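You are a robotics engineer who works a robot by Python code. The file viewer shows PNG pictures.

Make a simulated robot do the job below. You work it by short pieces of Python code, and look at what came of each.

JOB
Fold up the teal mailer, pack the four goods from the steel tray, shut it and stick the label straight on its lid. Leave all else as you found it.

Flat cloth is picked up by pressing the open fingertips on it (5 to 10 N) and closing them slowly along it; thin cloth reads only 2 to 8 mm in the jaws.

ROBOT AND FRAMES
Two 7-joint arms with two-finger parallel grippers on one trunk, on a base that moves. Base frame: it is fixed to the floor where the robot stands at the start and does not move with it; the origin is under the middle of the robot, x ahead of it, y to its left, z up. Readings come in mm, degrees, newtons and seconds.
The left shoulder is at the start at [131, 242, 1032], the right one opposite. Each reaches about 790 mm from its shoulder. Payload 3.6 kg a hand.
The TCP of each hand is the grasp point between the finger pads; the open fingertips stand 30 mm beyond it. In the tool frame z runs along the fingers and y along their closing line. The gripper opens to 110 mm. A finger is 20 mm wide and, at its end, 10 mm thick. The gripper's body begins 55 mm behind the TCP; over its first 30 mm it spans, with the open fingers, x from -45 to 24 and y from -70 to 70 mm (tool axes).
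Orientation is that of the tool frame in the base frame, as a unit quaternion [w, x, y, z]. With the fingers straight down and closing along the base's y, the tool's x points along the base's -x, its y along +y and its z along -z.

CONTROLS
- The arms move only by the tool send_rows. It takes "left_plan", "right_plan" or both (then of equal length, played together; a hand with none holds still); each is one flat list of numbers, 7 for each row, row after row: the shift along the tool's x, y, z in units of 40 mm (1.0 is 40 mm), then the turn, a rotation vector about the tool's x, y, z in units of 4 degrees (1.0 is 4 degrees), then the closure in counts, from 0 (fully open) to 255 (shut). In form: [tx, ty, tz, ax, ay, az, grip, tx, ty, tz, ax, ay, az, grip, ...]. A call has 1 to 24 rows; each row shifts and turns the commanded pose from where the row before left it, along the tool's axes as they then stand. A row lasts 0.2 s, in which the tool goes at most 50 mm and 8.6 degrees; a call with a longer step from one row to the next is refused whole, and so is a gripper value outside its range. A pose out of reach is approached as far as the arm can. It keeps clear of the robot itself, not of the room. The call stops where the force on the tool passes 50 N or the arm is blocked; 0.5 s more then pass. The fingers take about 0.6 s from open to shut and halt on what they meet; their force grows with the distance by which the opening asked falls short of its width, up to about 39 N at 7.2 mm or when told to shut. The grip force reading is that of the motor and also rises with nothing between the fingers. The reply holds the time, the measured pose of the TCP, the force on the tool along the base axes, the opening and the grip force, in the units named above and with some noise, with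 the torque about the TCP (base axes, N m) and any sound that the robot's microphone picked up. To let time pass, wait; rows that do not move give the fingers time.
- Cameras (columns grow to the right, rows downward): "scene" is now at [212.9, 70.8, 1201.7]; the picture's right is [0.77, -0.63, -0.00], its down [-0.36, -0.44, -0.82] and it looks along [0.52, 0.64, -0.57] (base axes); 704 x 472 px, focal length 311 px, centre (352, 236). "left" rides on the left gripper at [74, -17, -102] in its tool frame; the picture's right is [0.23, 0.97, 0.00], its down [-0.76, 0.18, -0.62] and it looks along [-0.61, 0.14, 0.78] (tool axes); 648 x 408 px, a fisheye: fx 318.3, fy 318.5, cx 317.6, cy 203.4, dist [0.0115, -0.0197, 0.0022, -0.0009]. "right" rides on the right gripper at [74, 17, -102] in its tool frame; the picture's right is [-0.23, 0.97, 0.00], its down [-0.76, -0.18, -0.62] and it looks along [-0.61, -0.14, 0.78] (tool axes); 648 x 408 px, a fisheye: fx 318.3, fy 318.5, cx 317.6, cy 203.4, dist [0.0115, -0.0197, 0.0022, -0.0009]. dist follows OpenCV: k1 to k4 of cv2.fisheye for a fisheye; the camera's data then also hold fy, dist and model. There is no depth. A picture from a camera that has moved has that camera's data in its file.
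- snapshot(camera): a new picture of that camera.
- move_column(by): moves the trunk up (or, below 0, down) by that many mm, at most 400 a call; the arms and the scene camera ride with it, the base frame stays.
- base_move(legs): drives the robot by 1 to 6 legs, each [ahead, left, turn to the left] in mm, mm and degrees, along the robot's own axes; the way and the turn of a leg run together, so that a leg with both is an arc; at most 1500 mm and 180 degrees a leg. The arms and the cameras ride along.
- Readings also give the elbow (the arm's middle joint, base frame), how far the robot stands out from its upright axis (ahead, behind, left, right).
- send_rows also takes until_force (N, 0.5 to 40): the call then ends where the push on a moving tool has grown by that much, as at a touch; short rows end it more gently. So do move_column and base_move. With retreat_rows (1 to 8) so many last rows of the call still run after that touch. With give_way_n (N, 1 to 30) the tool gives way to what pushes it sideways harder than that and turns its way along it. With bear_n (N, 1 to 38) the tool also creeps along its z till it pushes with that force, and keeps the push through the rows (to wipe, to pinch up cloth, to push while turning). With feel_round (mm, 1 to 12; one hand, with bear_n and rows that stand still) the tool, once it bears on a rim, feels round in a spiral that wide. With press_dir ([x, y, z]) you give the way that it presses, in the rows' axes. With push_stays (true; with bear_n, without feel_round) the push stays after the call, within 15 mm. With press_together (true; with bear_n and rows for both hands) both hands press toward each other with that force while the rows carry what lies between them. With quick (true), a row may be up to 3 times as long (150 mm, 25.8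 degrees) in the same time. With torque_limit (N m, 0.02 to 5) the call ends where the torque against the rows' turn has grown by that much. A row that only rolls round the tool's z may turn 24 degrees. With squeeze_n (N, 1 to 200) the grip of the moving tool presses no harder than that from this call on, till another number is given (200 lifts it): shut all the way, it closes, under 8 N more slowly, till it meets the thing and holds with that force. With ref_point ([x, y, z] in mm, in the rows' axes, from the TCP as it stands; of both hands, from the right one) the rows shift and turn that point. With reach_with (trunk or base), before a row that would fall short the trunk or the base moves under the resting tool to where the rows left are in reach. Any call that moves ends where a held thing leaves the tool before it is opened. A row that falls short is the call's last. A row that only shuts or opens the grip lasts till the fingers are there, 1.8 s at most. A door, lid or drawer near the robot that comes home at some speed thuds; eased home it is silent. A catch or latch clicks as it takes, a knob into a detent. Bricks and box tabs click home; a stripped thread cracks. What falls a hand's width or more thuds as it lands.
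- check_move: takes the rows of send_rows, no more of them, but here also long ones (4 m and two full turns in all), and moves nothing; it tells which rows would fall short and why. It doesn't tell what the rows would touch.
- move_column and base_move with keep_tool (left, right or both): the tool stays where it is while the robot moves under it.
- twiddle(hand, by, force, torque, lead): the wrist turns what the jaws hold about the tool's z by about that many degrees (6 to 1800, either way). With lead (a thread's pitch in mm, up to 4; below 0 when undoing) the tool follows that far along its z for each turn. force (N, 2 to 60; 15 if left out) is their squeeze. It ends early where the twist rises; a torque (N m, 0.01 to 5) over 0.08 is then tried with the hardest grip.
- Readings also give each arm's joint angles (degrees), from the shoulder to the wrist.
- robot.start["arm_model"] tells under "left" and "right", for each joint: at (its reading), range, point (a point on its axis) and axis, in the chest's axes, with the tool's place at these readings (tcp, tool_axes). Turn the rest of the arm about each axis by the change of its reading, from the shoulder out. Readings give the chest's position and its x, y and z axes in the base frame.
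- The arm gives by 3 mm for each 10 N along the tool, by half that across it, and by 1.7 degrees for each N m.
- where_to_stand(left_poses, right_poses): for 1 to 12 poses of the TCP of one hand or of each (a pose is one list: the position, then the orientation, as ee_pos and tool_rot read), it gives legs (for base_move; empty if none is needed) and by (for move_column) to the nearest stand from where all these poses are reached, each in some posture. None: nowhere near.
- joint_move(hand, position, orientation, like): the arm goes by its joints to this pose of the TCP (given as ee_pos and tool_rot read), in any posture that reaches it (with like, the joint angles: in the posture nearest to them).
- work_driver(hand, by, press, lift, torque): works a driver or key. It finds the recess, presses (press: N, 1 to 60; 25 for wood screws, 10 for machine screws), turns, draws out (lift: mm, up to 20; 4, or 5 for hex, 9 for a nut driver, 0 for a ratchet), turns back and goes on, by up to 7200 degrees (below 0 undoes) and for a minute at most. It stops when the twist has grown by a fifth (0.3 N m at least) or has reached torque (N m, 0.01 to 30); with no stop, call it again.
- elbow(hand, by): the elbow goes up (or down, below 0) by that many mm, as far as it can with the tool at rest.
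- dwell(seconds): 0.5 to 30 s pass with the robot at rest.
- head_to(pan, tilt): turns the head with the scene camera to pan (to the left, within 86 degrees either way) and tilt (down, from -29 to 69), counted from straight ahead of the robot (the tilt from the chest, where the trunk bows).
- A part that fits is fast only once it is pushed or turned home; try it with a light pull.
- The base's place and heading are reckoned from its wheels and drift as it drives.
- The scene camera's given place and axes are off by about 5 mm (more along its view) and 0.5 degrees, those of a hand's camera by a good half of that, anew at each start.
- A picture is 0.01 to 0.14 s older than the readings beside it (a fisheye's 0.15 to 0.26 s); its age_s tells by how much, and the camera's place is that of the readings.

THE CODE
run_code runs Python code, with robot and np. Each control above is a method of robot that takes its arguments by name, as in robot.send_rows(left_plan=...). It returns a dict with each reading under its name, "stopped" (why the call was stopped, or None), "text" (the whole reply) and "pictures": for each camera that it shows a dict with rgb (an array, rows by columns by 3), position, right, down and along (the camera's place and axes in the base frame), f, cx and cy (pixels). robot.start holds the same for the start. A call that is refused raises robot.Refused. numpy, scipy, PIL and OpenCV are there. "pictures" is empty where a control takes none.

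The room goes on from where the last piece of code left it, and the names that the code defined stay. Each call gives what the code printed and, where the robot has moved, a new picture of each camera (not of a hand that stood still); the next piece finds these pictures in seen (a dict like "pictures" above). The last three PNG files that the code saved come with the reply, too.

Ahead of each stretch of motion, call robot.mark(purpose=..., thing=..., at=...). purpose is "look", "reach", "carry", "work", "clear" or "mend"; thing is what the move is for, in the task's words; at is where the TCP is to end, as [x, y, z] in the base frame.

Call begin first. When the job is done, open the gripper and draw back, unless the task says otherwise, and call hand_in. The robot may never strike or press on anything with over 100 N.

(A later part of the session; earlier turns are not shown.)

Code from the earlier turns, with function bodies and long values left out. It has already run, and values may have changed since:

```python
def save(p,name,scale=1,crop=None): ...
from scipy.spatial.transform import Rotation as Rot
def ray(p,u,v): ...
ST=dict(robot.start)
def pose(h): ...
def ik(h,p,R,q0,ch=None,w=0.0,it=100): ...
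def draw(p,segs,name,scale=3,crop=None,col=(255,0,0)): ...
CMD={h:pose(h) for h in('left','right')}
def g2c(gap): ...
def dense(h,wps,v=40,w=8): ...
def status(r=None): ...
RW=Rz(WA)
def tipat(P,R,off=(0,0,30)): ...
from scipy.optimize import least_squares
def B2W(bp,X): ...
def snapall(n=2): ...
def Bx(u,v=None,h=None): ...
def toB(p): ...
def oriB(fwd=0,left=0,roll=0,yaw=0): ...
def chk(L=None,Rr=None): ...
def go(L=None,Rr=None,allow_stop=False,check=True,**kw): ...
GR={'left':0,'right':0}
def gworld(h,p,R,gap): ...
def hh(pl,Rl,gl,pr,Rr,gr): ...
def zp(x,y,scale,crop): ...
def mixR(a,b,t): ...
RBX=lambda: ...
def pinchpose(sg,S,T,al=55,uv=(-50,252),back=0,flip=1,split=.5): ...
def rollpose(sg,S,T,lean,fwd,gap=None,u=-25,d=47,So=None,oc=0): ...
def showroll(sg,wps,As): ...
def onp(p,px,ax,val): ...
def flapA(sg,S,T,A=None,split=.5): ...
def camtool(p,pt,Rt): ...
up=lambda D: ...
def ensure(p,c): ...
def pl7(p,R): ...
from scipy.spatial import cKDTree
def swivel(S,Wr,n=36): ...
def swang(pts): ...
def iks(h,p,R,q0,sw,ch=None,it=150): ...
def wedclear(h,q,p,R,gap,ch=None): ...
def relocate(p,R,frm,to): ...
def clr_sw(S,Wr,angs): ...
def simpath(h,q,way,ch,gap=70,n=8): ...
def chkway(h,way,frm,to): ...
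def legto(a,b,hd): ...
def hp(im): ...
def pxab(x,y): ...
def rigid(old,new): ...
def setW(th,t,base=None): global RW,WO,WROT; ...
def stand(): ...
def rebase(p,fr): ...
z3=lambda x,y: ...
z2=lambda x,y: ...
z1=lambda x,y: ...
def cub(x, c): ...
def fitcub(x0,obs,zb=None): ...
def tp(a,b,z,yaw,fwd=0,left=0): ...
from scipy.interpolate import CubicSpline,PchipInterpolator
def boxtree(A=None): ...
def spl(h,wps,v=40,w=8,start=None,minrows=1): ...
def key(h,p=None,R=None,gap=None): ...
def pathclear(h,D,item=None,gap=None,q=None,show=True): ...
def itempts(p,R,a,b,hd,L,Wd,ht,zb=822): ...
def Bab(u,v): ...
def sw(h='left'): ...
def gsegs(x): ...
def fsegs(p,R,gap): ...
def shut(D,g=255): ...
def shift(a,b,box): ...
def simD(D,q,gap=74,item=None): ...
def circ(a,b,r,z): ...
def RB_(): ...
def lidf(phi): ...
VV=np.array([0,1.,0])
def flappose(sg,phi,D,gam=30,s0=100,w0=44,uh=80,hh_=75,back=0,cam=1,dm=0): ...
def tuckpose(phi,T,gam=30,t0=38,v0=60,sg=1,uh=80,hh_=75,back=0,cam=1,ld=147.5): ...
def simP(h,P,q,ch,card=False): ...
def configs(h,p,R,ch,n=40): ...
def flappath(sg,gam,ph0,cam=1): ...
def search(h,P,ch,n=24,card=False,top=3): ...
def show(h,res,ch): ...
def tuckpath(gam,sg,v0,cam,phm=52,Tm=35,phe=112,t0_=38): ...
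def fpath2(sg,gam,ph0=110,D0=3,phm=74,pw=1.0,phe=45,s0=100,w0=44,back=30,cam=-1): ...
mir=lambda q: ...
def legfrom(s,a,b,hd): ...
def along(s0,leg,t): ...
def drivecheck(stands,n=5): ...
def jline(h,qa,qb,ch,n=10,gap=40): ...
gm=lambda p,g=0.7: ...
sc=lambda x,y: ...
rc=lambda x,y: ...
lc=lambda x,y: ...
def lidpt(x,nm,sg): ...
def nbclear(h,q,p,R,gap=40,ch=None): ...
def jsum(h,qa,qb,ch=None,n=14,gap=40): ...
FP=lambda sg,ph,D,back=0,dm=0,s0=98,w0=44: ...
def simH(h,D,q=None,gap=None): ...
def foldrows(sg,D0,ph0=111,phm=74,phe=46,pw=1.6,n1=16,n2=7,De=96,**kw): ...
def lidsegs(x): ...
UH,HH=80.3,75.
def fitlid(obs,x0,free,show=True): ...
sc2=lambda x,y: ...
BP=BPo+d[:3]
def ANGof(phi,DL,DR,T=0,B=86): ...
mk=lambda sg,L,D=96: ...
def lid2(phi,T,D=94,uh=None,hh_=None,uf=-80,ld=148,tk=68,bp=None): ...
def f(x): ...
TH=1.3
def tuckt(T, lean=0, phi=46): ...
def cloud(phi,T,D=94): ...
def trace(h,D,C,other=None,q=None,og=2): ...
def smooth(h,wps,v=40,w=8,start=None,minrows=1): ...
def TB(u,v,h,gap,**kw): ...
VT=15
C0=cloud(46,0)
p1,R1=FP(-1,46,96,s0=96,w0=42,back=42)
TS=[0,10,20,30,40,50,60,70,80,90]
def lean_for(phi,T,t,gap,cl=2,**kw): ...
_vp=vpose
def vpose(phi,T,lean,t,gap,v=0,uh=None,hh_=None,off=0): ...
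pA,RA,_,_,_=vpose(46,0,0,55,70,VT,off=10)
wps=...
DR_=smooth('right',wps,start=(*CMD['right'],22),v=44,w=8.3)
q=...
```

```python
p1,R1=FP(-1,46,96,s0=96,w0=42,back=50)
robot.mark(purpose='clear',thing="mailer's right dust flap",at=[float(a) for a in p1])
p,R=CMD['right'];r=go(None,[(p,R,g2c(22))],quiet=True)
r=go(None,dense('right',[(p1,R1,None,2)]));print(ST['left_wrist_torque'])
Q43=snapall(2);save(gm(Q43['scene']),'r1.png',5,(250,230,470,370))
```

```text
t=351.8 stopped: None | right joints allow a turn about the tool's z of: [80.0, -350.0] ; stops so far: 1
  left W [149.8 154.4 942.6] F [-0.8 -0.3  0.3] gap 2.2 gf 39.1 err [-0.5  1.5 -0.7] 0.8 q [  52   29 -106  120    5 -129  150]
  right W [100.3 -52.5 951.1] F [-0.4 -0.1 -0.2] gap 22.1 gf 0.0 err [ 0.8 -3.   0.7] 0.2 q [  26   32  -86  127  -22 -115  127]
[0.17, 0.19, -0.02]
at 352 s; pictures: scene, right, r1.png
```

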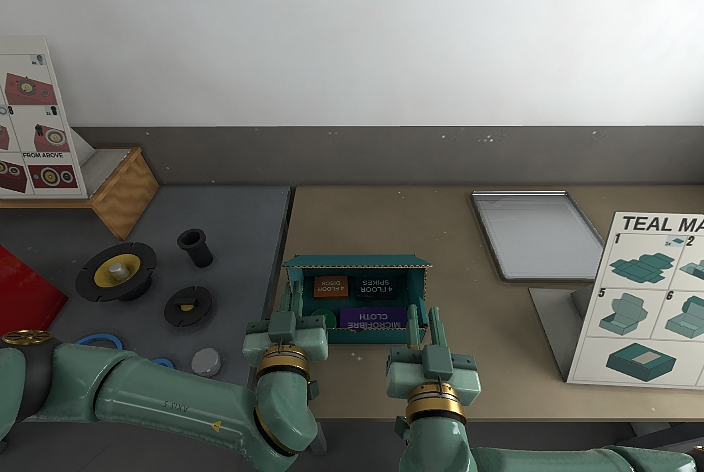

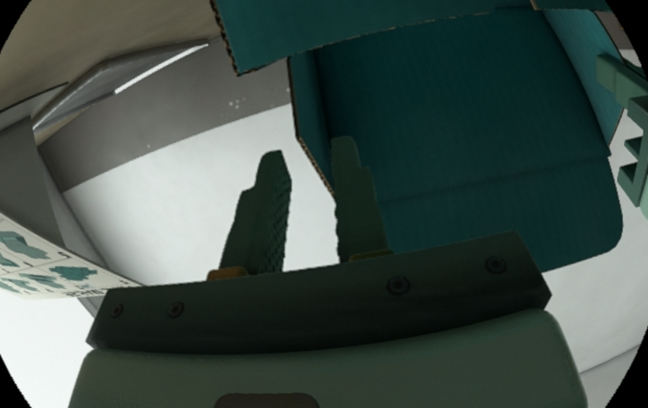

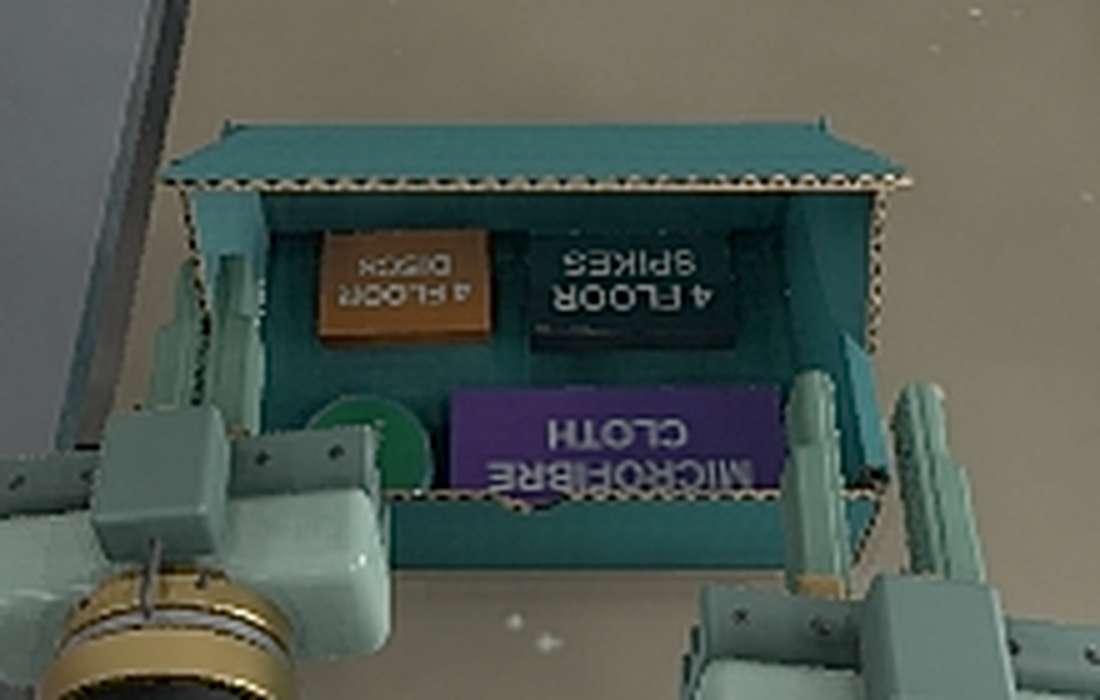

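```python
pA,RA,_,_,_=vpose(46,0,0,55,70,VT,off=9)
wps=[TB(-58,-150,123,26,fwd=75,roll=4,yaw=-6),TB(0,-190,142,34,fwd=55,roll=18,yaw=-6),TB(22,-172,208,50,fwd=24,roll=48),TB(0,-80,258,70,fwd=4,roll=80),(pA+[0,0,8],RA,70)]
DR_=smooth('right',wps,v=44,w=8.3)+[(pA,RA,g2c(70))];q=trace('right',DR_[:8],C0,CMD['left'])
robot.mark(purpose='reach',thing="mailer's tuck flap",at=[float(a) for a in pA])
r=go(None,DR_);print(ST['left_wrist_torque'],sw('right'))
Q44=snapall(2);SS=lid2(46,0)
draw(Q44['scene'],SS,'r1.png',5,(250,170,470,370));draw(dict(Q44['right'],rgb=gm(Q44['right'],.7)),SS,'r2.png',2.2)
```

```text
[ -60 -141  122] box 17 f+/flap hh ((118.4), 'body', 'body') low 877 [  27   39  -83  133  -14 -115  121] 
[ -48 -164  125] box 32 f+/flap hh ((142.1), 'body', 'body') low 893 [  29   44  -79  137   -3 -113  114] 
[ -25 -181  131] box 40 f+/flap hh ((160.8), 'body', 'body') low 916 [  34   47  -74  139   12 -111  107] 
[  -4 -189  139] box 31 body/tuck hh ((175.4), 'body', 'body') low 942 [  39   48  -69  138   28 -111   99] 
[   5 -189  148] box 22 body/tuck hh ((183.1), 'body', 'body') low 957 [  44   48  -66  138   41 -112   92] 
[  13 -186  159] box 21 body/tuck hh ((188.7), 'body', 'body') low 967 [  49   48  -64  136   53 -112   85] 
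[  18 -183  171] box 27 body/tuck hh ((194.5), 'body', 'body') low 979 [  55   48  -62  134   65 -114   79] 
[  22 -180  183] box 35 body/tuck hh ((200.9), 'body', 'body') low 992 [  60   47  -61  131   77 -117   73] 
t=355.7 stopped: None | right joints allow a turn about the tool's z of: [190.0, -230.0] ; stops so far: 1
  left W [150.2 154.  942.9] F [ 0.3 -1.3 -0.7] gap 2.2 gf 39.3 err [-0.1  1.1 -0.4] 0.1 q [  52   29 -105  120    4 -129  151]
  right W [ 181.1   62.4 1086.5] F [-0.7 -0.2  0.2] gap 69.1 gf 0.2 err [-0.3 -2.2  0.5] 0.3 q [  87    9  -72   92  132 -136   42]
[0.17, 0.23, 0.0] -108.53335422659612
at 356 s; pictures: scene, right, left, r1.png, r2.png
```

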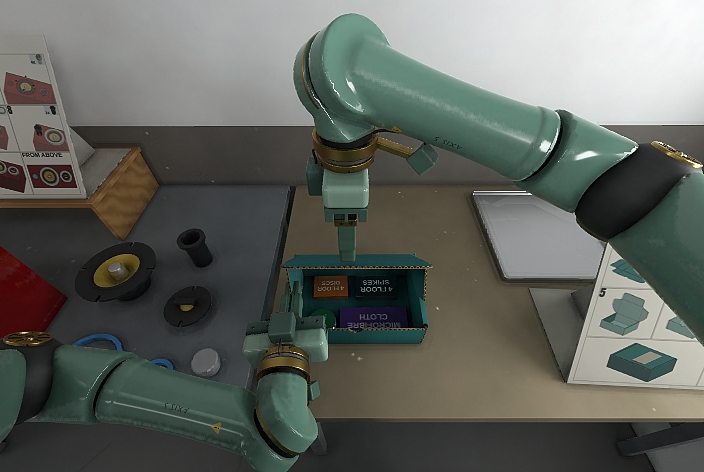

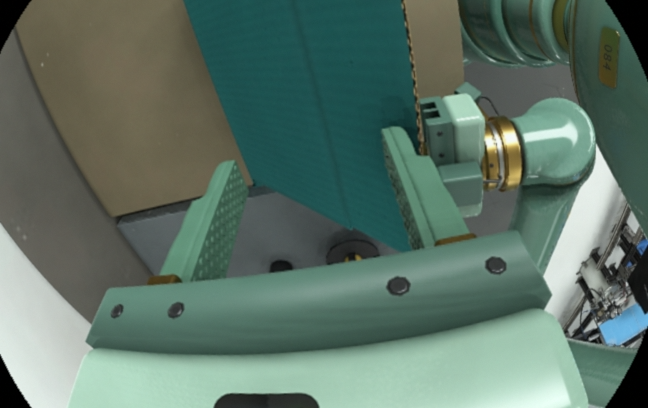

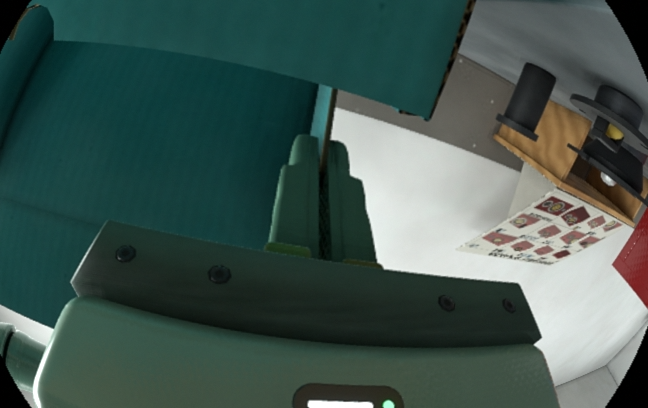

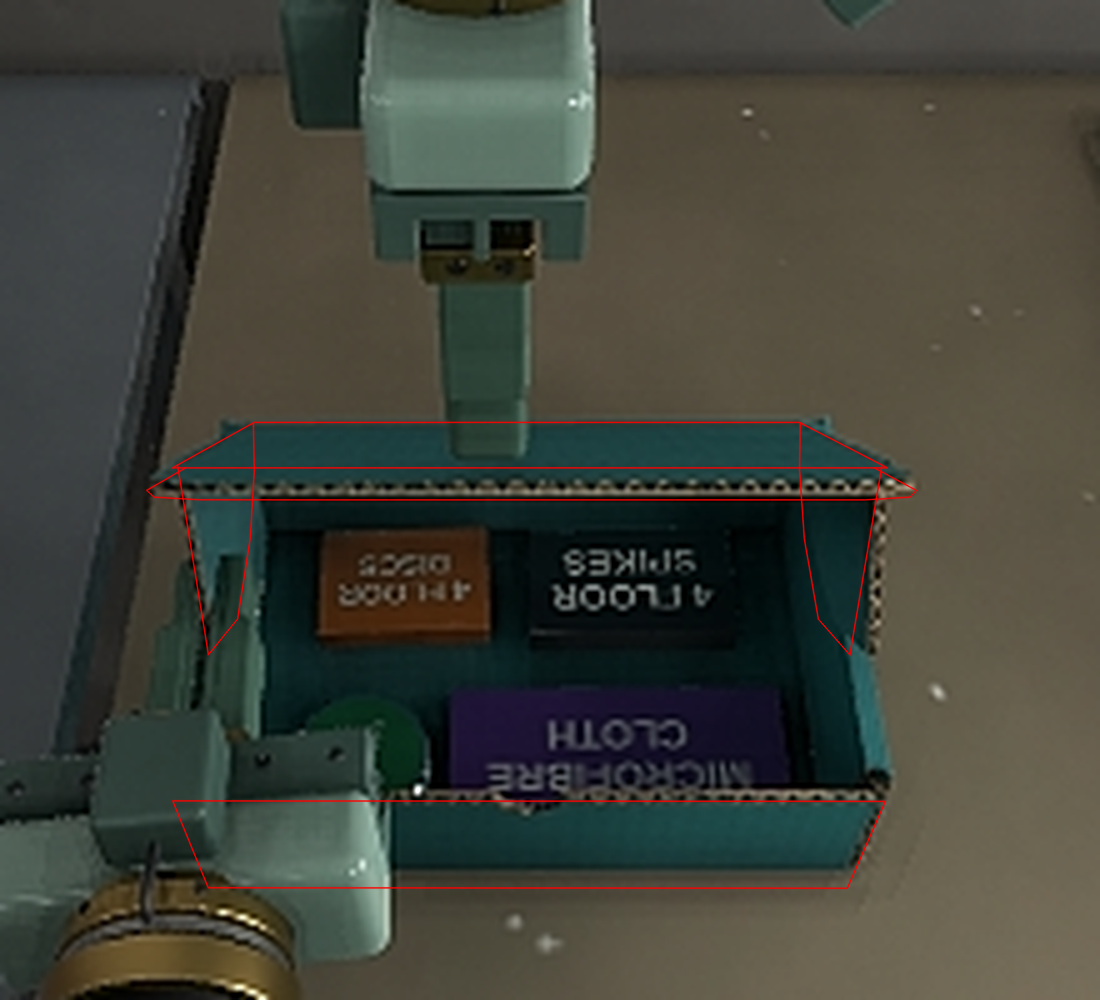

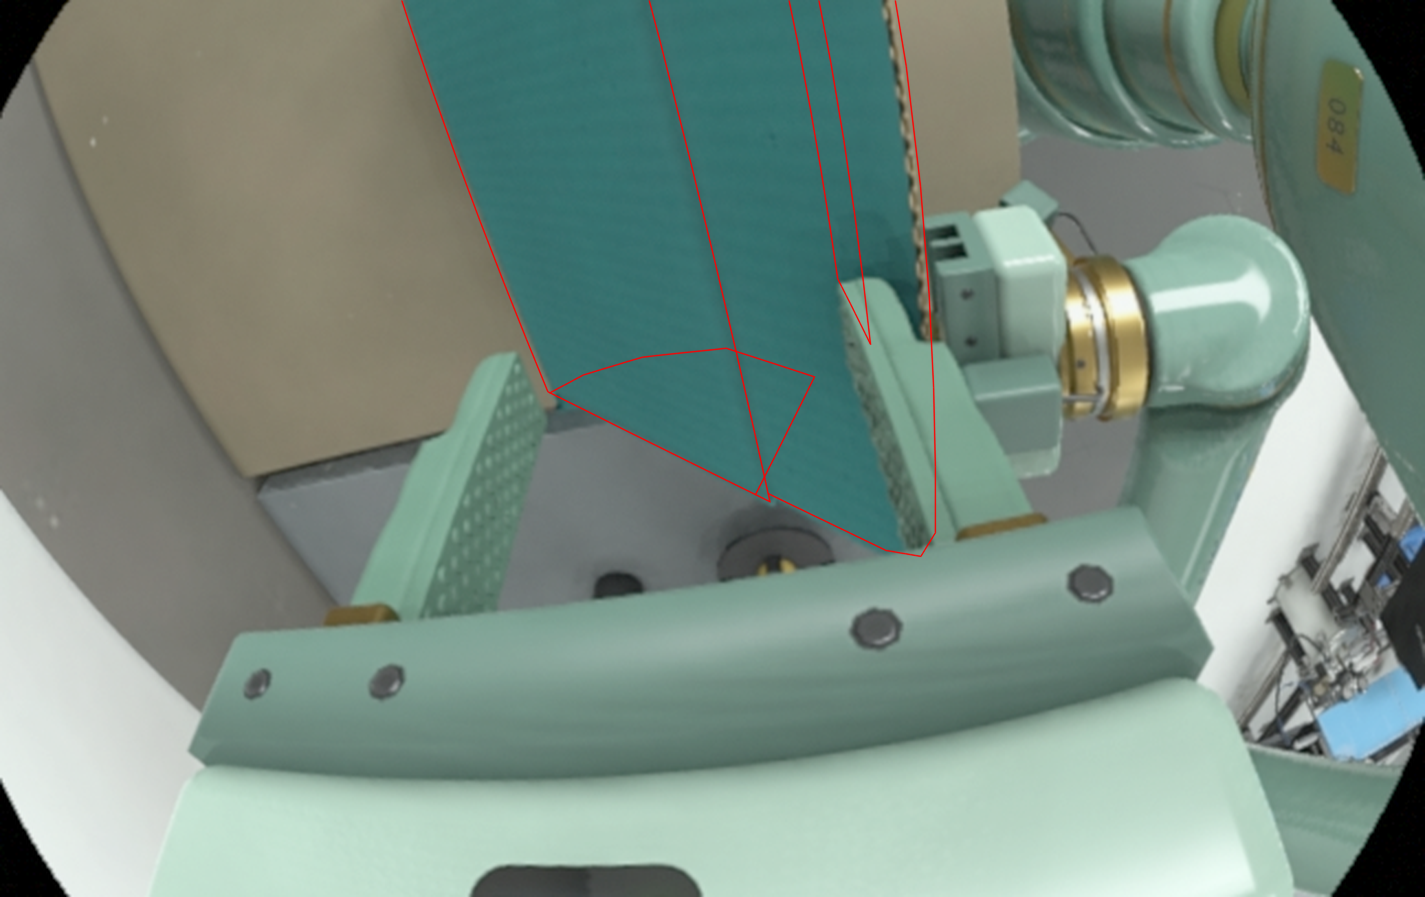

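```python
def tuckt(T): return np.interp(T,[0,25,46,110],[53.5,52.5,51.5,51.5])
def vrow(ph,T,cl=2,t=None,gap=70,**kw):
    t=tuckt(T) if t is None else t;l=lean_for(ph,T,t,gap,cl,**kw);p,R,_,_,_=vpose(ph,T,l,t,gap,VT,**kw);return (p,R,g2c(gap))
robot.mark(purpose='work',thing="mailer's tuck flap",at=[float(a) for a in vrow(46,90)[0]])
r=go(None,[vrow(46,T) for T in(0,9,18,27,36,45)]);print(ST['left_wrist_torque'],ST['right_wrist_torque'])
Q45=snapall(2);SS=lid2(46,45,tk=66.5)
draw(Q45['scene'],SS,'r1.png',5,(250,200,470,370));draw(dict(Q45['right'],rgb=gm(Q45['right'],.7)),SS,'r2.png',2.2)
```

```text
t=357.3 stopped: None | right joints allow a turn about the tool's z of: [190.0, -230.0] ; stops so far: 1
  left W [150.1 154.5 941.5] F [-1.3 -0.3 -5.3] gap 2.2 gf 38.6 err [-0.2  1.6 -1.8] 0.5 q [  52   28 -106  120    4 -129  151]
  right W [ 156.    63.2 1039.7] F [ 1.7 -0.2  3.9] gap 68.9 gf 0.0 err [-0.7 -1.7  1.9] 0.3 q [  80   10  -73   98  126 -134   44]
[0.11, -0.09, 0.02] [-0.03, 0.11, 0.0]
at 357 s; pictures: scene, right, r1.png, r2.png
```

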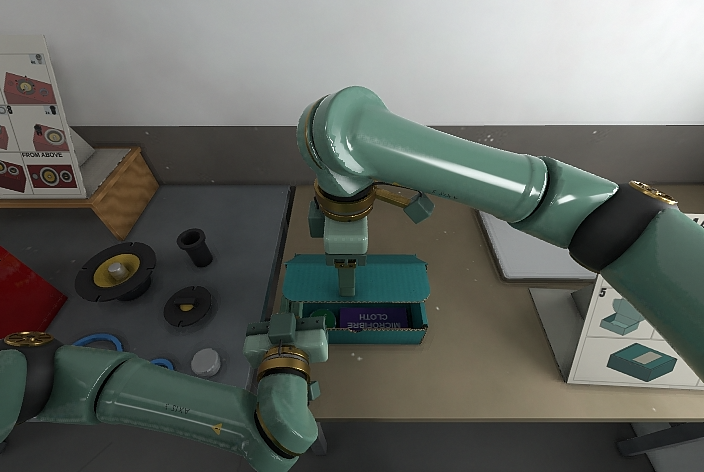

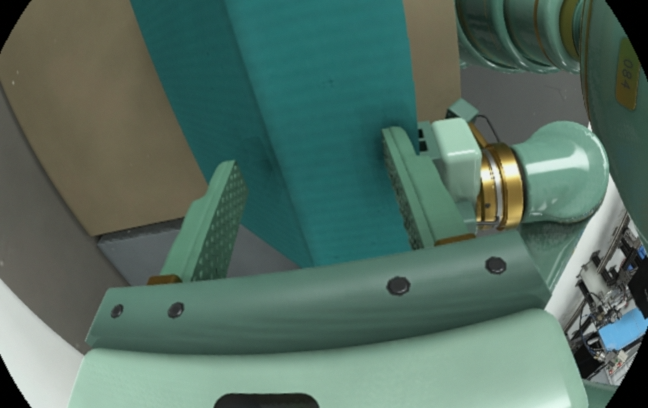

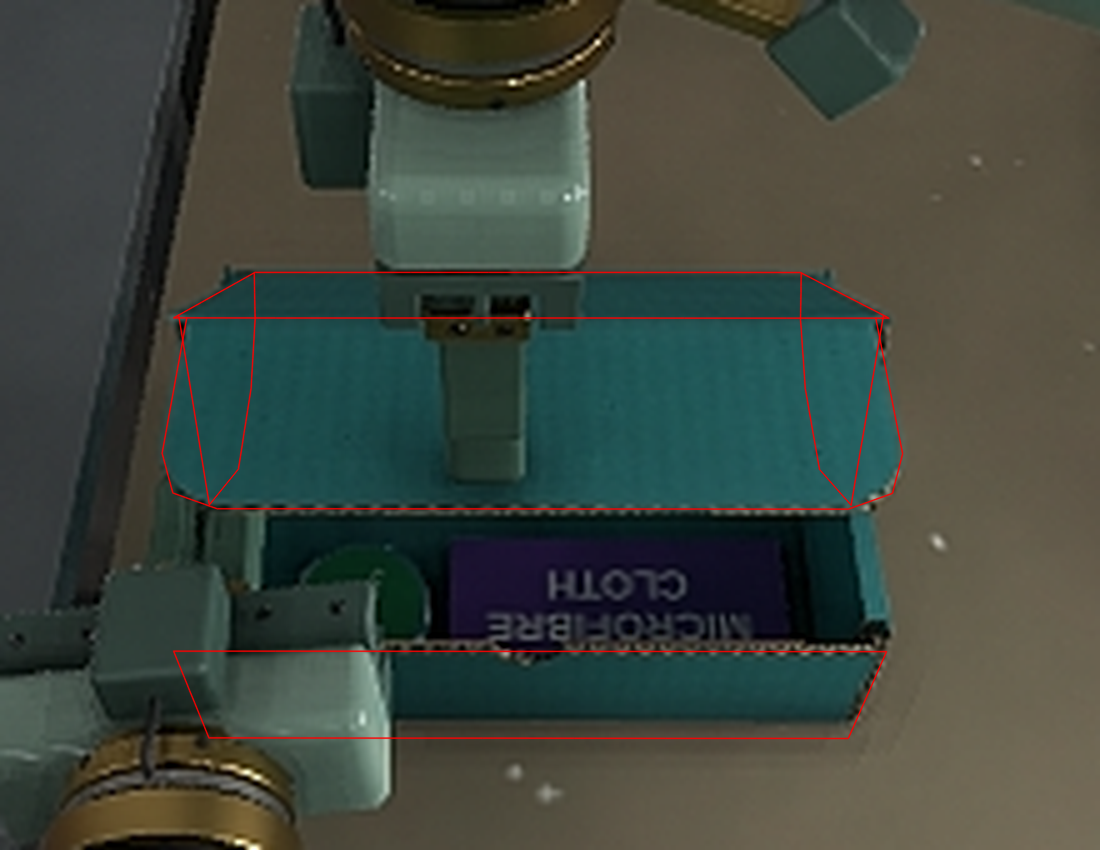

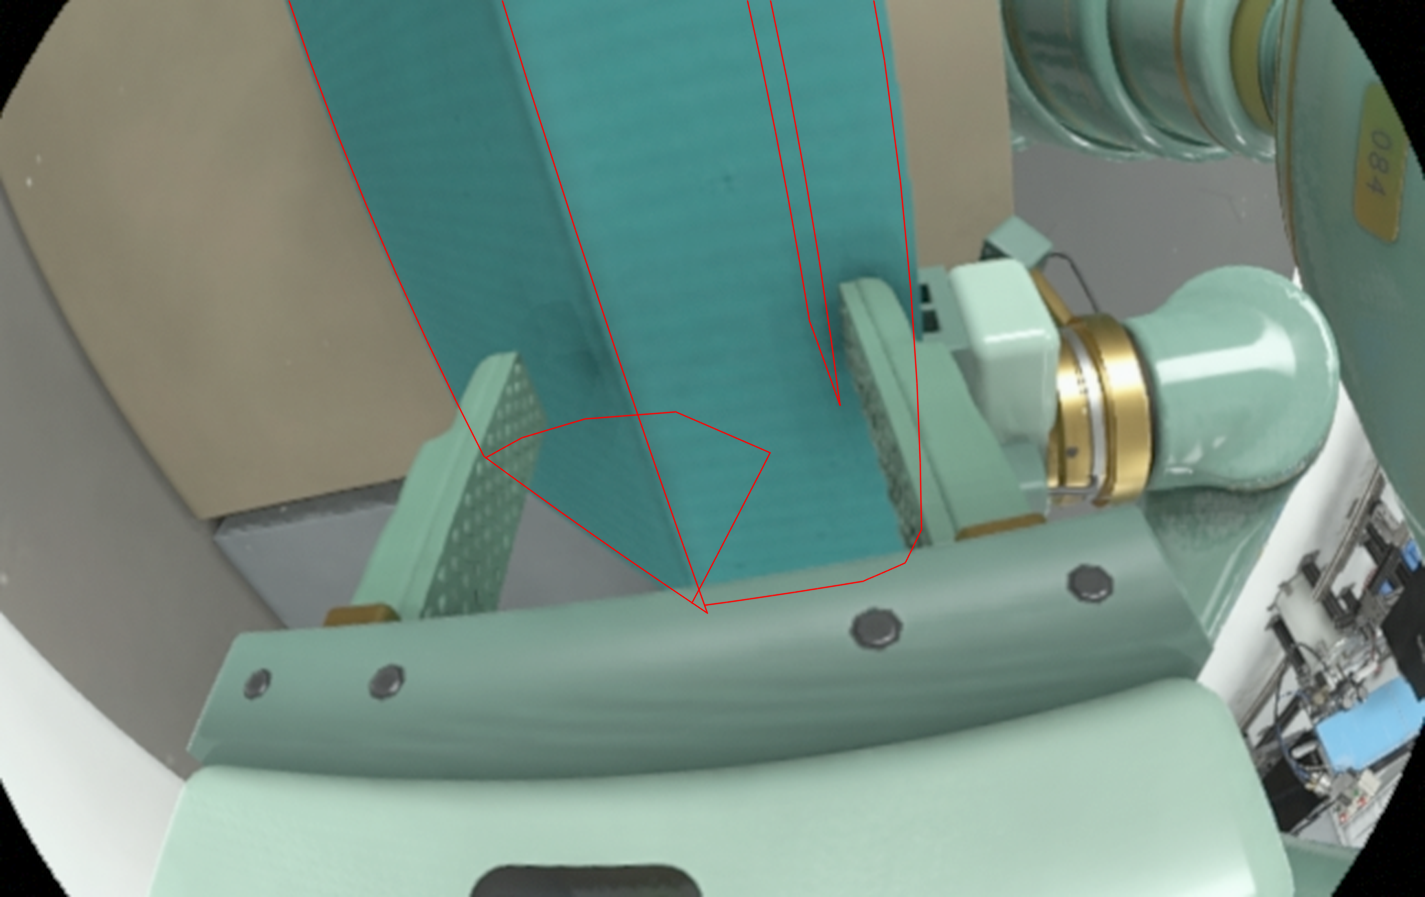

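```python
r=go(None,[vrow(46,T,cl=1.5) for T in(54,63,72,80,86)]);print(ST['left_wrist_torque'],ST['right_wrist_torque'],lean_for(46,86,51.5,70,1.5))
Q46=snapall(2);SS=lid2(46,86,tk=66.5)
draw(Q46['scene'],SS,'r1.png',5,(250,200,470,370));draw(dict(Q46['right'],rgb=gm(Q46['right'],.7)),SS,'r2.png',2.2);draw(dict(Q46['left'],rgb=gm(Q46['left'],.6)),SS,'r3.png',2.2)
```

```text
t=358.7 stopped: None | right joints allow a turn about the tool's z of: [140.0, -230.0] ; stops so far: 1
  left W [150.6 154.7 941.7] F [ 1.5 -0.2 -3.7] gap 2.2 gf 39.7 err [ 0.3  1.9 -1.6] 0.0 q [  52   28 -106  120    4 -129  151]
  right W [ 165.3   63.2 1007.5] F [-1.4  1.7  3.9] gap 69.2 gf 0.1 err [ 0.  -1.6  1.4] 0.8 q [  73   10  -72   99  114 -134   41]
[0.12, 0.15, 0.08] [0.01, 0.14, -0.02] 4.75
at 359 s; pictures: scene, right, r1.png, r2.png, r3.png
```

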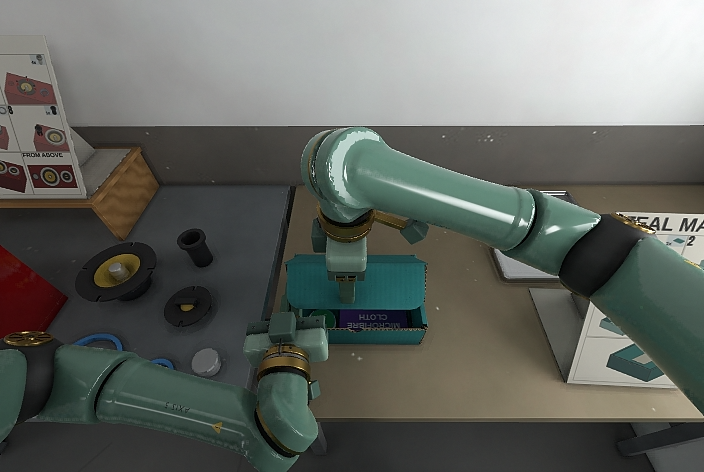

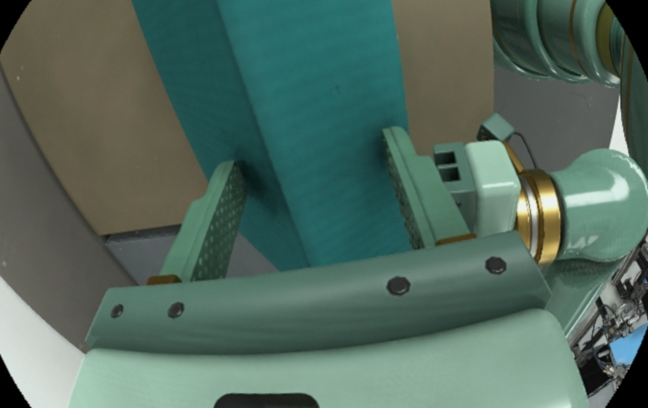

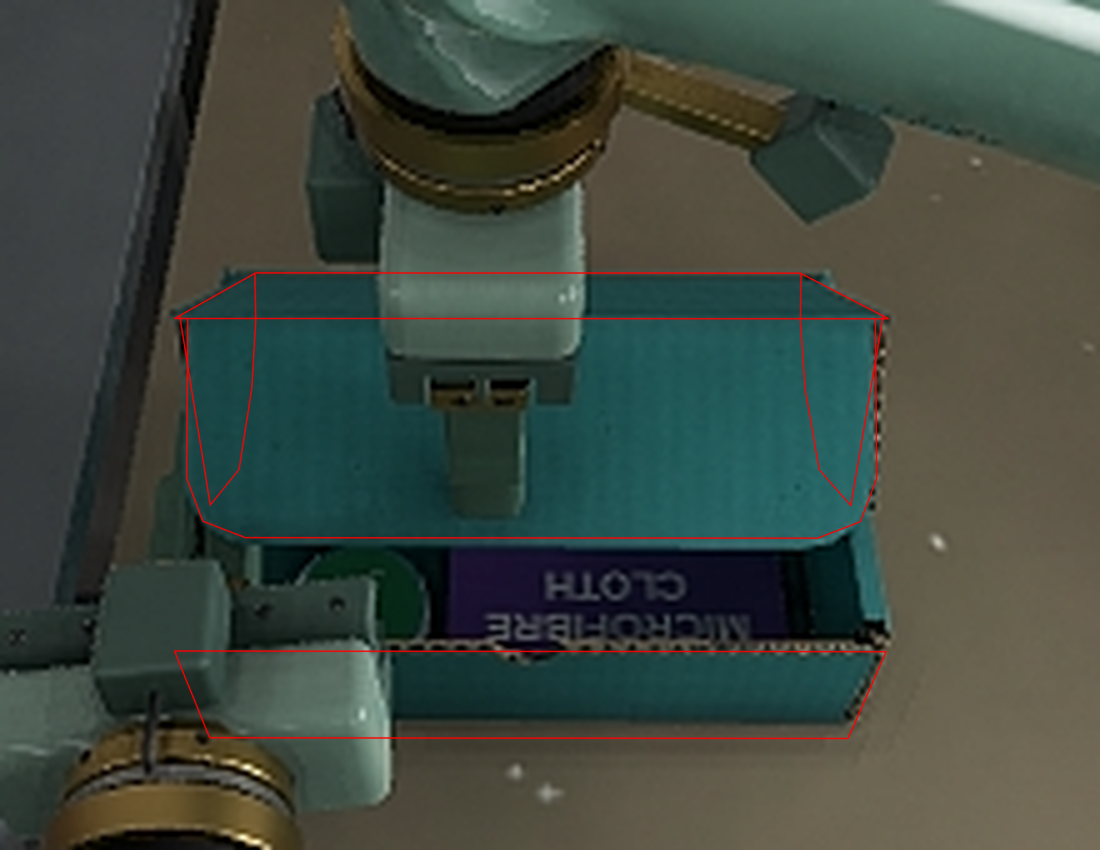

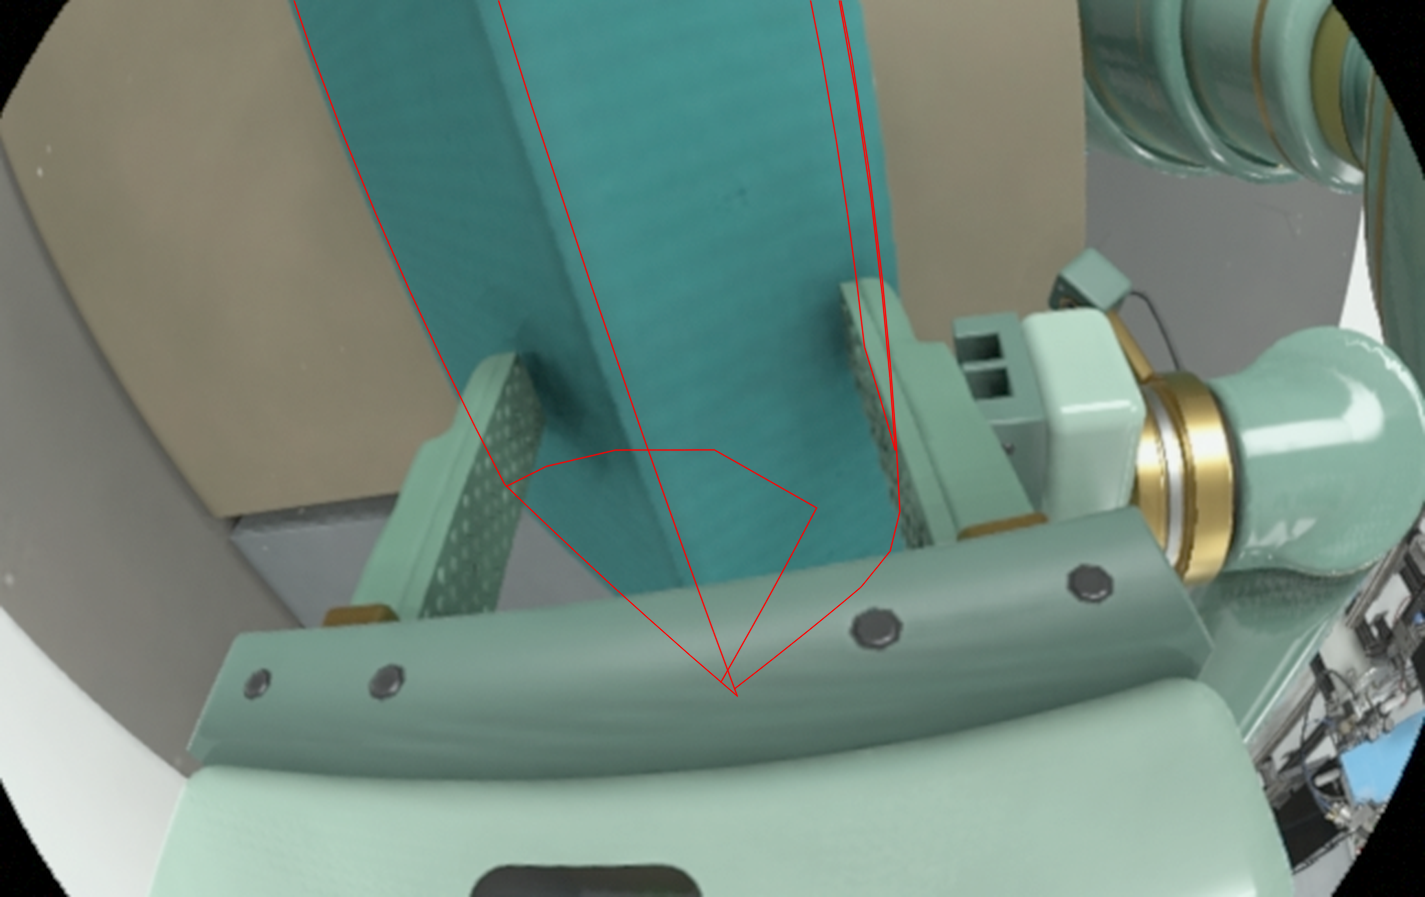

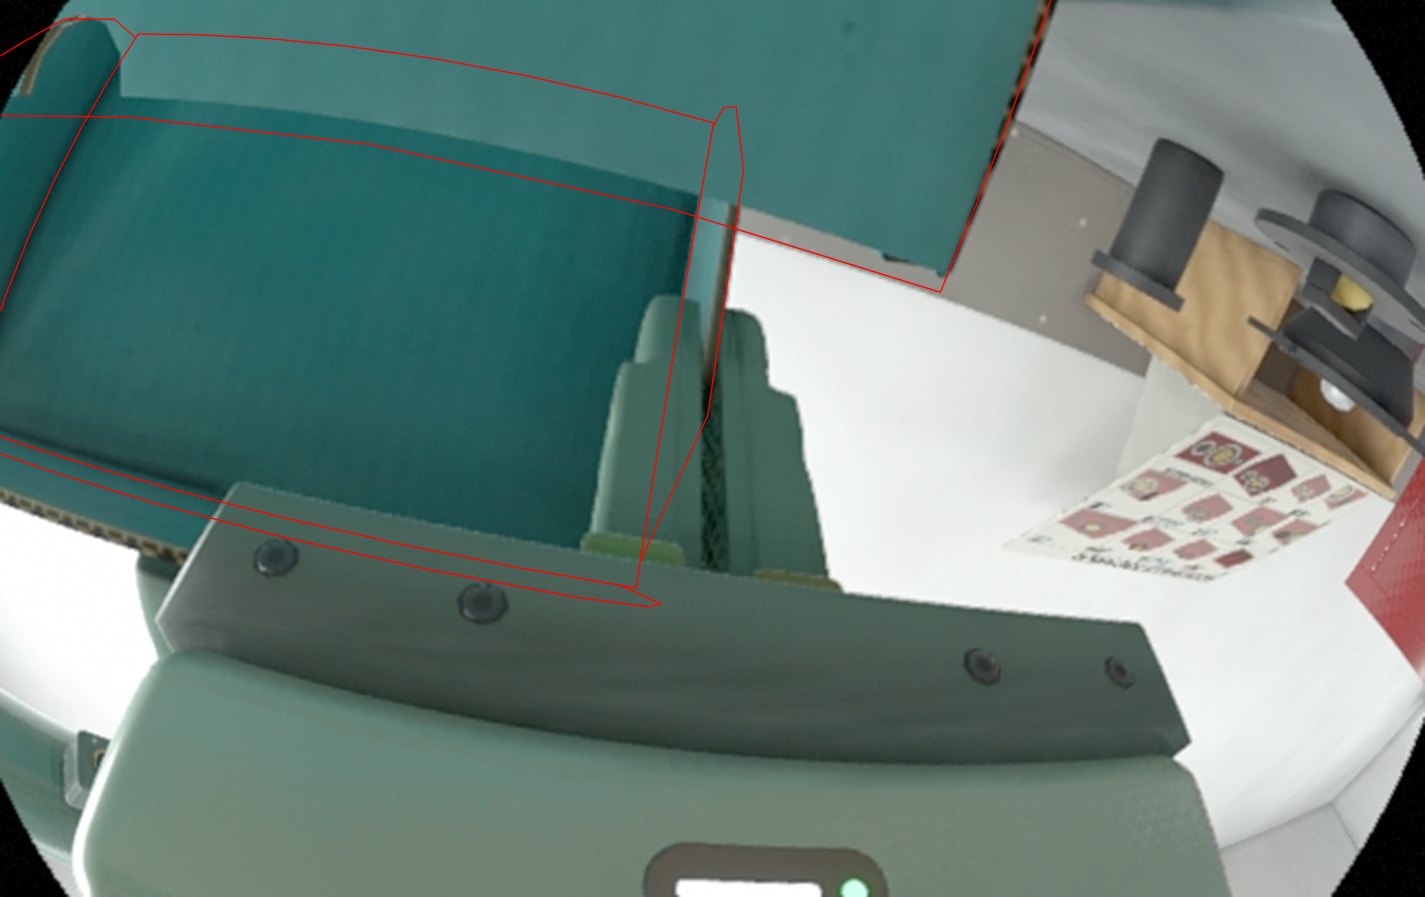

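```python
def ldist(p,A,B,px):
    o,d=ray(p,*px);n=np.cross(B-A,A-o);n/=np.linalg.norm(n);return (d/np.linalg.norm(d))@n*p['f']
def lline(x,nm):
    ph,T,uh,hh_,tk,ld,yw=x[:7];s,n=lidf(ph);a=np.radians(T);td=s*np.cos(a)+n*np.sin(a);nn=s*np.sin(a)-n*np.cos(a);H0=np.array([uh,0,hh_]);c=H0+s*ld
    bis=(nn-n)/np.linalg.norm(nn-n)
    X={'hinge':H0+np.array([1.1,0,.7]),'ridge':c+bis*1.5,'in':c-bis*1.7,'tipo':c+td*tk+nn*1.3,'tipm':c+td*tk,'tipi':c+td*tk-nn*1.3,'fw':np.array([x[7],0,x[8]])}[nm]
    bp=BP+[0,0,yw];return B2W(bp,X+VV*80)[0],B2W(bp,X-VV*80)[0]
def fitL(obs,x0,sg=(6,15,4,2,1,1,1,4,1.5)):
    x0=np.array(x0,float);f=lambda x:np.r_[[ldist(p,*lline(x,nm),px) for p,nm,px in obs],(x-x0)/np.array(sg)]
    S=least_squares(f,x0);print('phi,T,uh,hh,tk,ld,yaw,uf,hf',S.x.round(1),S.fun[:len(obs)].round(1));return S.x
Z=lambda p,nm,L,s=2.2,c=(0,0):[(p,nm,zp(x,y,s,c)) for x,y in L]
ob=Z(Q46['right'],'ridge',[(478,0),(580,290),(688,585)])+Z(Q46['right'],'tipo',[(859,0),(880,130),(897,270)])+Z(Q46['right'],'hinge',[(289,0),(385,240),(450,380)])\
 +Z(Q46['left'],'in',[(0,428),(215,492)])+Z(Q46['left'],'tipm',[(0,497),(180,555)])+Z(Q46['scene'],'tipo',[(330,545),(730,547)],5,(250,200))+Z(Q46['scene'],'hinge',[(300,273),(750,275)],5,(250,200))\
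 +Z(Q46['scene'],'fw',[(430,645),(800,648)],5,(250,200))+Z(Q46['left'],'fw',[(125,96),(400,124),(680,190)])
xl=fitL(ob,[46,86,80.3,75,67,148,0,-79,73])
p,R=pose('right');print('front finger',toB(p+R@[0,34.6,30]),toB(p+R@[0,-34.6,30]))
def contact(x):
    p,R=pose('right');g=ST['right_finger_gap']/2;A=[toB(p+R@[0,s_*g,30]) for s_ in(1,-1)];A.sort(key=lambda a:a[0]);s,n=lidf(x[0]);a=np.radians(x[1]);td=s*np.cos(a)+n*np.sin(a);nn=s*np.sin(a)-n*np.cos(a);H0=np.array([x[2],0,x[3]]);c=H0+s*x[5]
    print('front finger t %.1f off %.1f | rear finger s %.1f off %.1f | tuck tip'%((A[0]-c)@td,(A[0]-c)@nn-TH,(A[1]-H0)@s,-(A[1]-H0)@n-TH),(c+td*x[4]).round(1))
contact(xl)
```

```text
phi,T,uh,hh,tk,ld,yaw,uf,hf [ 46.8  79.7  80.2  74.   65.3 147.8   0.4 -77.7  72.8] [ 0.1 -0.8  0.1  1.   1.4  1.4  0.1 -0.1  0.3 -0.1 -0.2  2.   0.6 -2.2 -3.  -0.2 -1.   0.5 -0.4 -0.  -0.8  0.8]
front finger [-62.8  13.7 151.1] [  6.2  13.5 156. ]
front finger t 51.6 off -4.3 | rear finger s 110.4 off 1.0 | tuck tip [-75.9   0.  146.2]
at 359 s; pictures: none, as the robot has not moved
```

```python
UH,HH=80.2,74.2;OFF=-4.3
def vrow(ph,T,cl=-2,t=51.5,gap=70,**kw):
    l=lean_for(ph,T,t,gap,cl,off=OFF,**kw);p,R,_,_,_=vpose(ph,T,l,t,gap,VT,off=OFF,**kw);return (p,R,g2c(gap))
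pl,Rl=CMD['left'];pl1=pl-Rl[:,2]*58
r=go(None,[vrow(46.5,86)]);print(ST['left_wrist_torque'])
robot.mark(purpose='clear',thing="mailer's left dust flap",at=[float(a) for a in pl1])
r=go([(pl,Rl,g2c(18))],quiet=True);status()
print(hh(pl1,Rl,18,*CMD['right'],70))
r=go(dense('left',[(pl1,Rl,None,2)]));print(ST['right_wrist_torque'])
Q47=snapall(2);SS=lid2(46.5,86,tk=65.5)
draw(Q47['scene'],SS,'r1.png',5,(250,200,470,370));draw(dict(Q47['right'],rgb=gm(Q47['right'],.7)),SS,'r2.png',2.2);draw(dict(Q47['left'],rgb=gm(Q47['left'],.6)),SS,'r3.png',2.2)
```

```text
t=359.2 stopped: None | right joints allow a turn about the tool's z of: [190.0, -220.0] ; stops so far: 1
  left W [150.3 155.  941.3] F [-1.2  0.1 -5.1] gap 2.2 gf 39.3 err [ 0.1  2.1 -2. ] 0.2 q [  52   28 -106  120    4 -129  151]
  right W [ 171.5   64.6 1002.9] F [1.4 2.  5.7] gap 70.2 gf 4.0 err [ 0.4 -0.2  2.3] 0.4 q [  73    9  -71   95  117 -133   38]
[0.17, 0.22, 0.05]
  left W [150.2 154.5 942.3] F [-0.9  1.7 -2.9] gap 17.8 gf 0.1 err [-0.1  1.6 -1. ] 0.2 q [  52   29 -106  120    4 -129  151]
  right W [ 170.2   62.3 1002.6] F [ 0.  -1.1  8.2] gap 70.2 gf 3.7 err [-0.9 -2.4  2. ] 0.4 q [  73    9  -71   95  117 -133   38]
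(np.float64(58.1), 'f-', 'f+')
check: left hand would fall short: row 2 (row 2: the arm would meet the robot's body; short by 10.0 mm and 0.0 degrees; the last pose is in reach with the trunk moved by 50.0 mm; with reach_with the robot looks for a place from which the rows are in reach)
Traceback (most recent call last):
  File "code240", line 10, in <module>
    r=go(dense('left',[(pl1,Rl,None,2)]));print(ST['right_wrist_torque'])
  File "code35", line 13, in go
    if check and not chk(L,Rr): raise Halt('not in reach')
                                ^^^^^^^^^^^^^^^^^^^^^^^^^^
Halt: not in reach
at 360 s; pictures: scene, right, left
```

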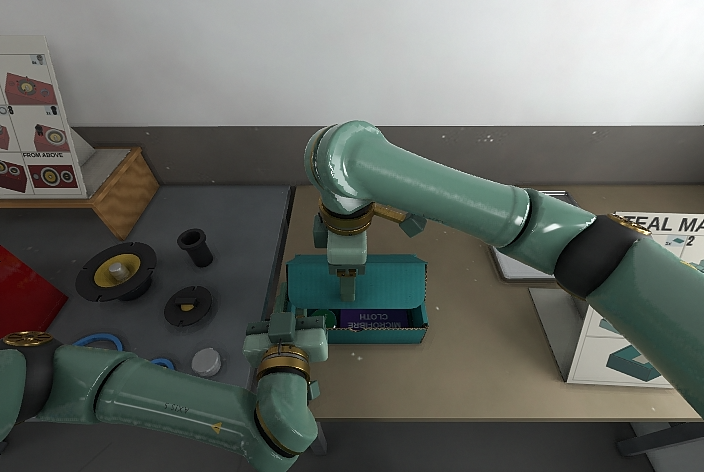

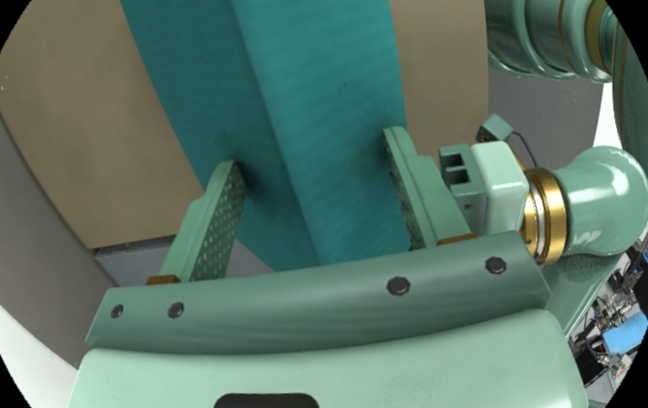

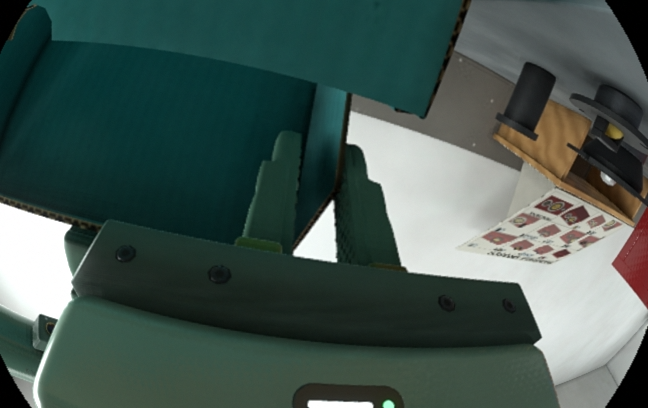

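```python
Lw=RW@np.array([0,1.,0]);pl1=pl-Rl[:,2]*44
DL_=dense('left',[(pl-Rl[:,2]*22+Lw*2,Rl,None,1),(pl1+Lw*3,Rl,None,1),(pl1+Lw*22-Rl[:,2]*2,Rl,None,1),(pl1+Lw*55-Rl[:,2]*2+[0,0,6],Rl,None,1)])
robot.mark(purpose='clear',thing="mailer's left dust flap",at=[float(a) for a in DL_[-1][0]])
r=go(DL_);print(ST['right_wrist_torque'])
Q47=snapall(2);SS=lid2(46.5,86,tk=65.5)
draw(Q47['scene'],SS,'r1.png',5,(250,200,470,370));draw(dict(Q47['right'],rgb=gm(Q47['right'],.7)),SS,'r2.png',2.2);draw(dict(Q47['left'],rgb=gm(Q47['left'],.6)),SS,'r3.png',2.2)
```

```text
t=361.1 stopped: stopped in row 4 (right hand): the held thing left the tool; the commanded pose is now the measured one | left joints allow a turn about the tool's z of: [360.0, -90.0] ; stops so far: 1 ; stopped in row 4 (right hand): the held thing left the tool; the commanded pose is now the measured one
  left W [104.4 167.9 950.4] F [-0.3  0.3  0.6] gap 18.2 gf 0.1 err [0. 0. 0.] 0.2 q [  43   32 -103  127   -3 -132  147]
  right W [ 170.2   62.5 1004. ] F [-0.9 -1.4  2.3] gap 69.4 gf 0.7 err [-0.9 -2.2  3.4] 0.7 q [  73    9  -71   95  117 -133   38]
t=361.1 stopped: stopped in row 4 (right hand): the held thing left the tool; the commanded pose is now the measured one | left joints allow a turn about the tool's z of: [360.0, -90.0] ; stops so far: 1 ; stopped in row 4 (right hand): the held thing left the tool; the commanded pose is now the measured one
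  left W [104.4 167.9 950.4] F [-0.3  0.3  0.6] gap 18.2 gf 0.1 err [0. 0. 0.] 0.2 q [  43   32 -103  127   -3 -132  147]
  right W [ 170.2   62.5 1004. ] F [-0.9 -1.4  2.3] gap 69.4 gf 0.7 err [-0.9 -2.2  3.4] 0.7 q [  73    9  -71   95  117 -133   38]
Traceback (most recent call last):
  File "code241", line 5, in <module>
    r=go(DL_);print(ST['right_wrist_torque'])
  File "code35", line 16, in go
    status(r);raise Halt('stopped')
              ^^^^^^^^^^^^^^^^^^^^^
Halt: stopped
at 361 s; pictures: scene, left
```

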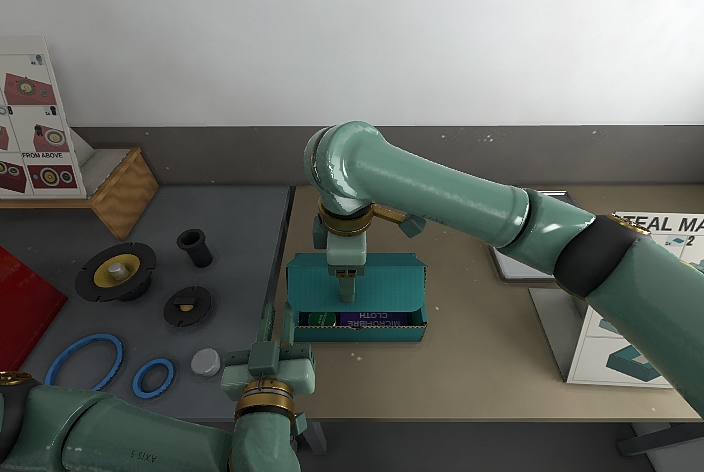

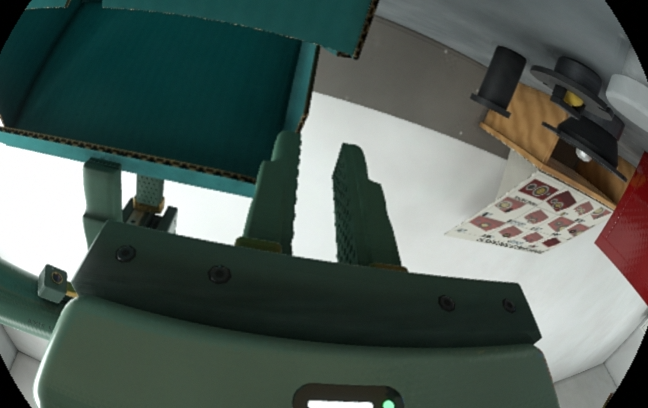

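```python
Q47=snapall(3);SS=lid2(46.5,86,tk=65.5)
draw(Q47['scene'],SS,'r1.png',5,(250,200,470,370));draw(dict(Q47['right'],rgb=gm(Q47['right'],.7)),SS,'r2.png',2.2);draw(dict(Q47['left'],rgb=gm(Q47['left'],.6)),SS,'r3.png',2.2)
```

```text
at 361 s; pictures: r1.png, r2.png, r3.png
```

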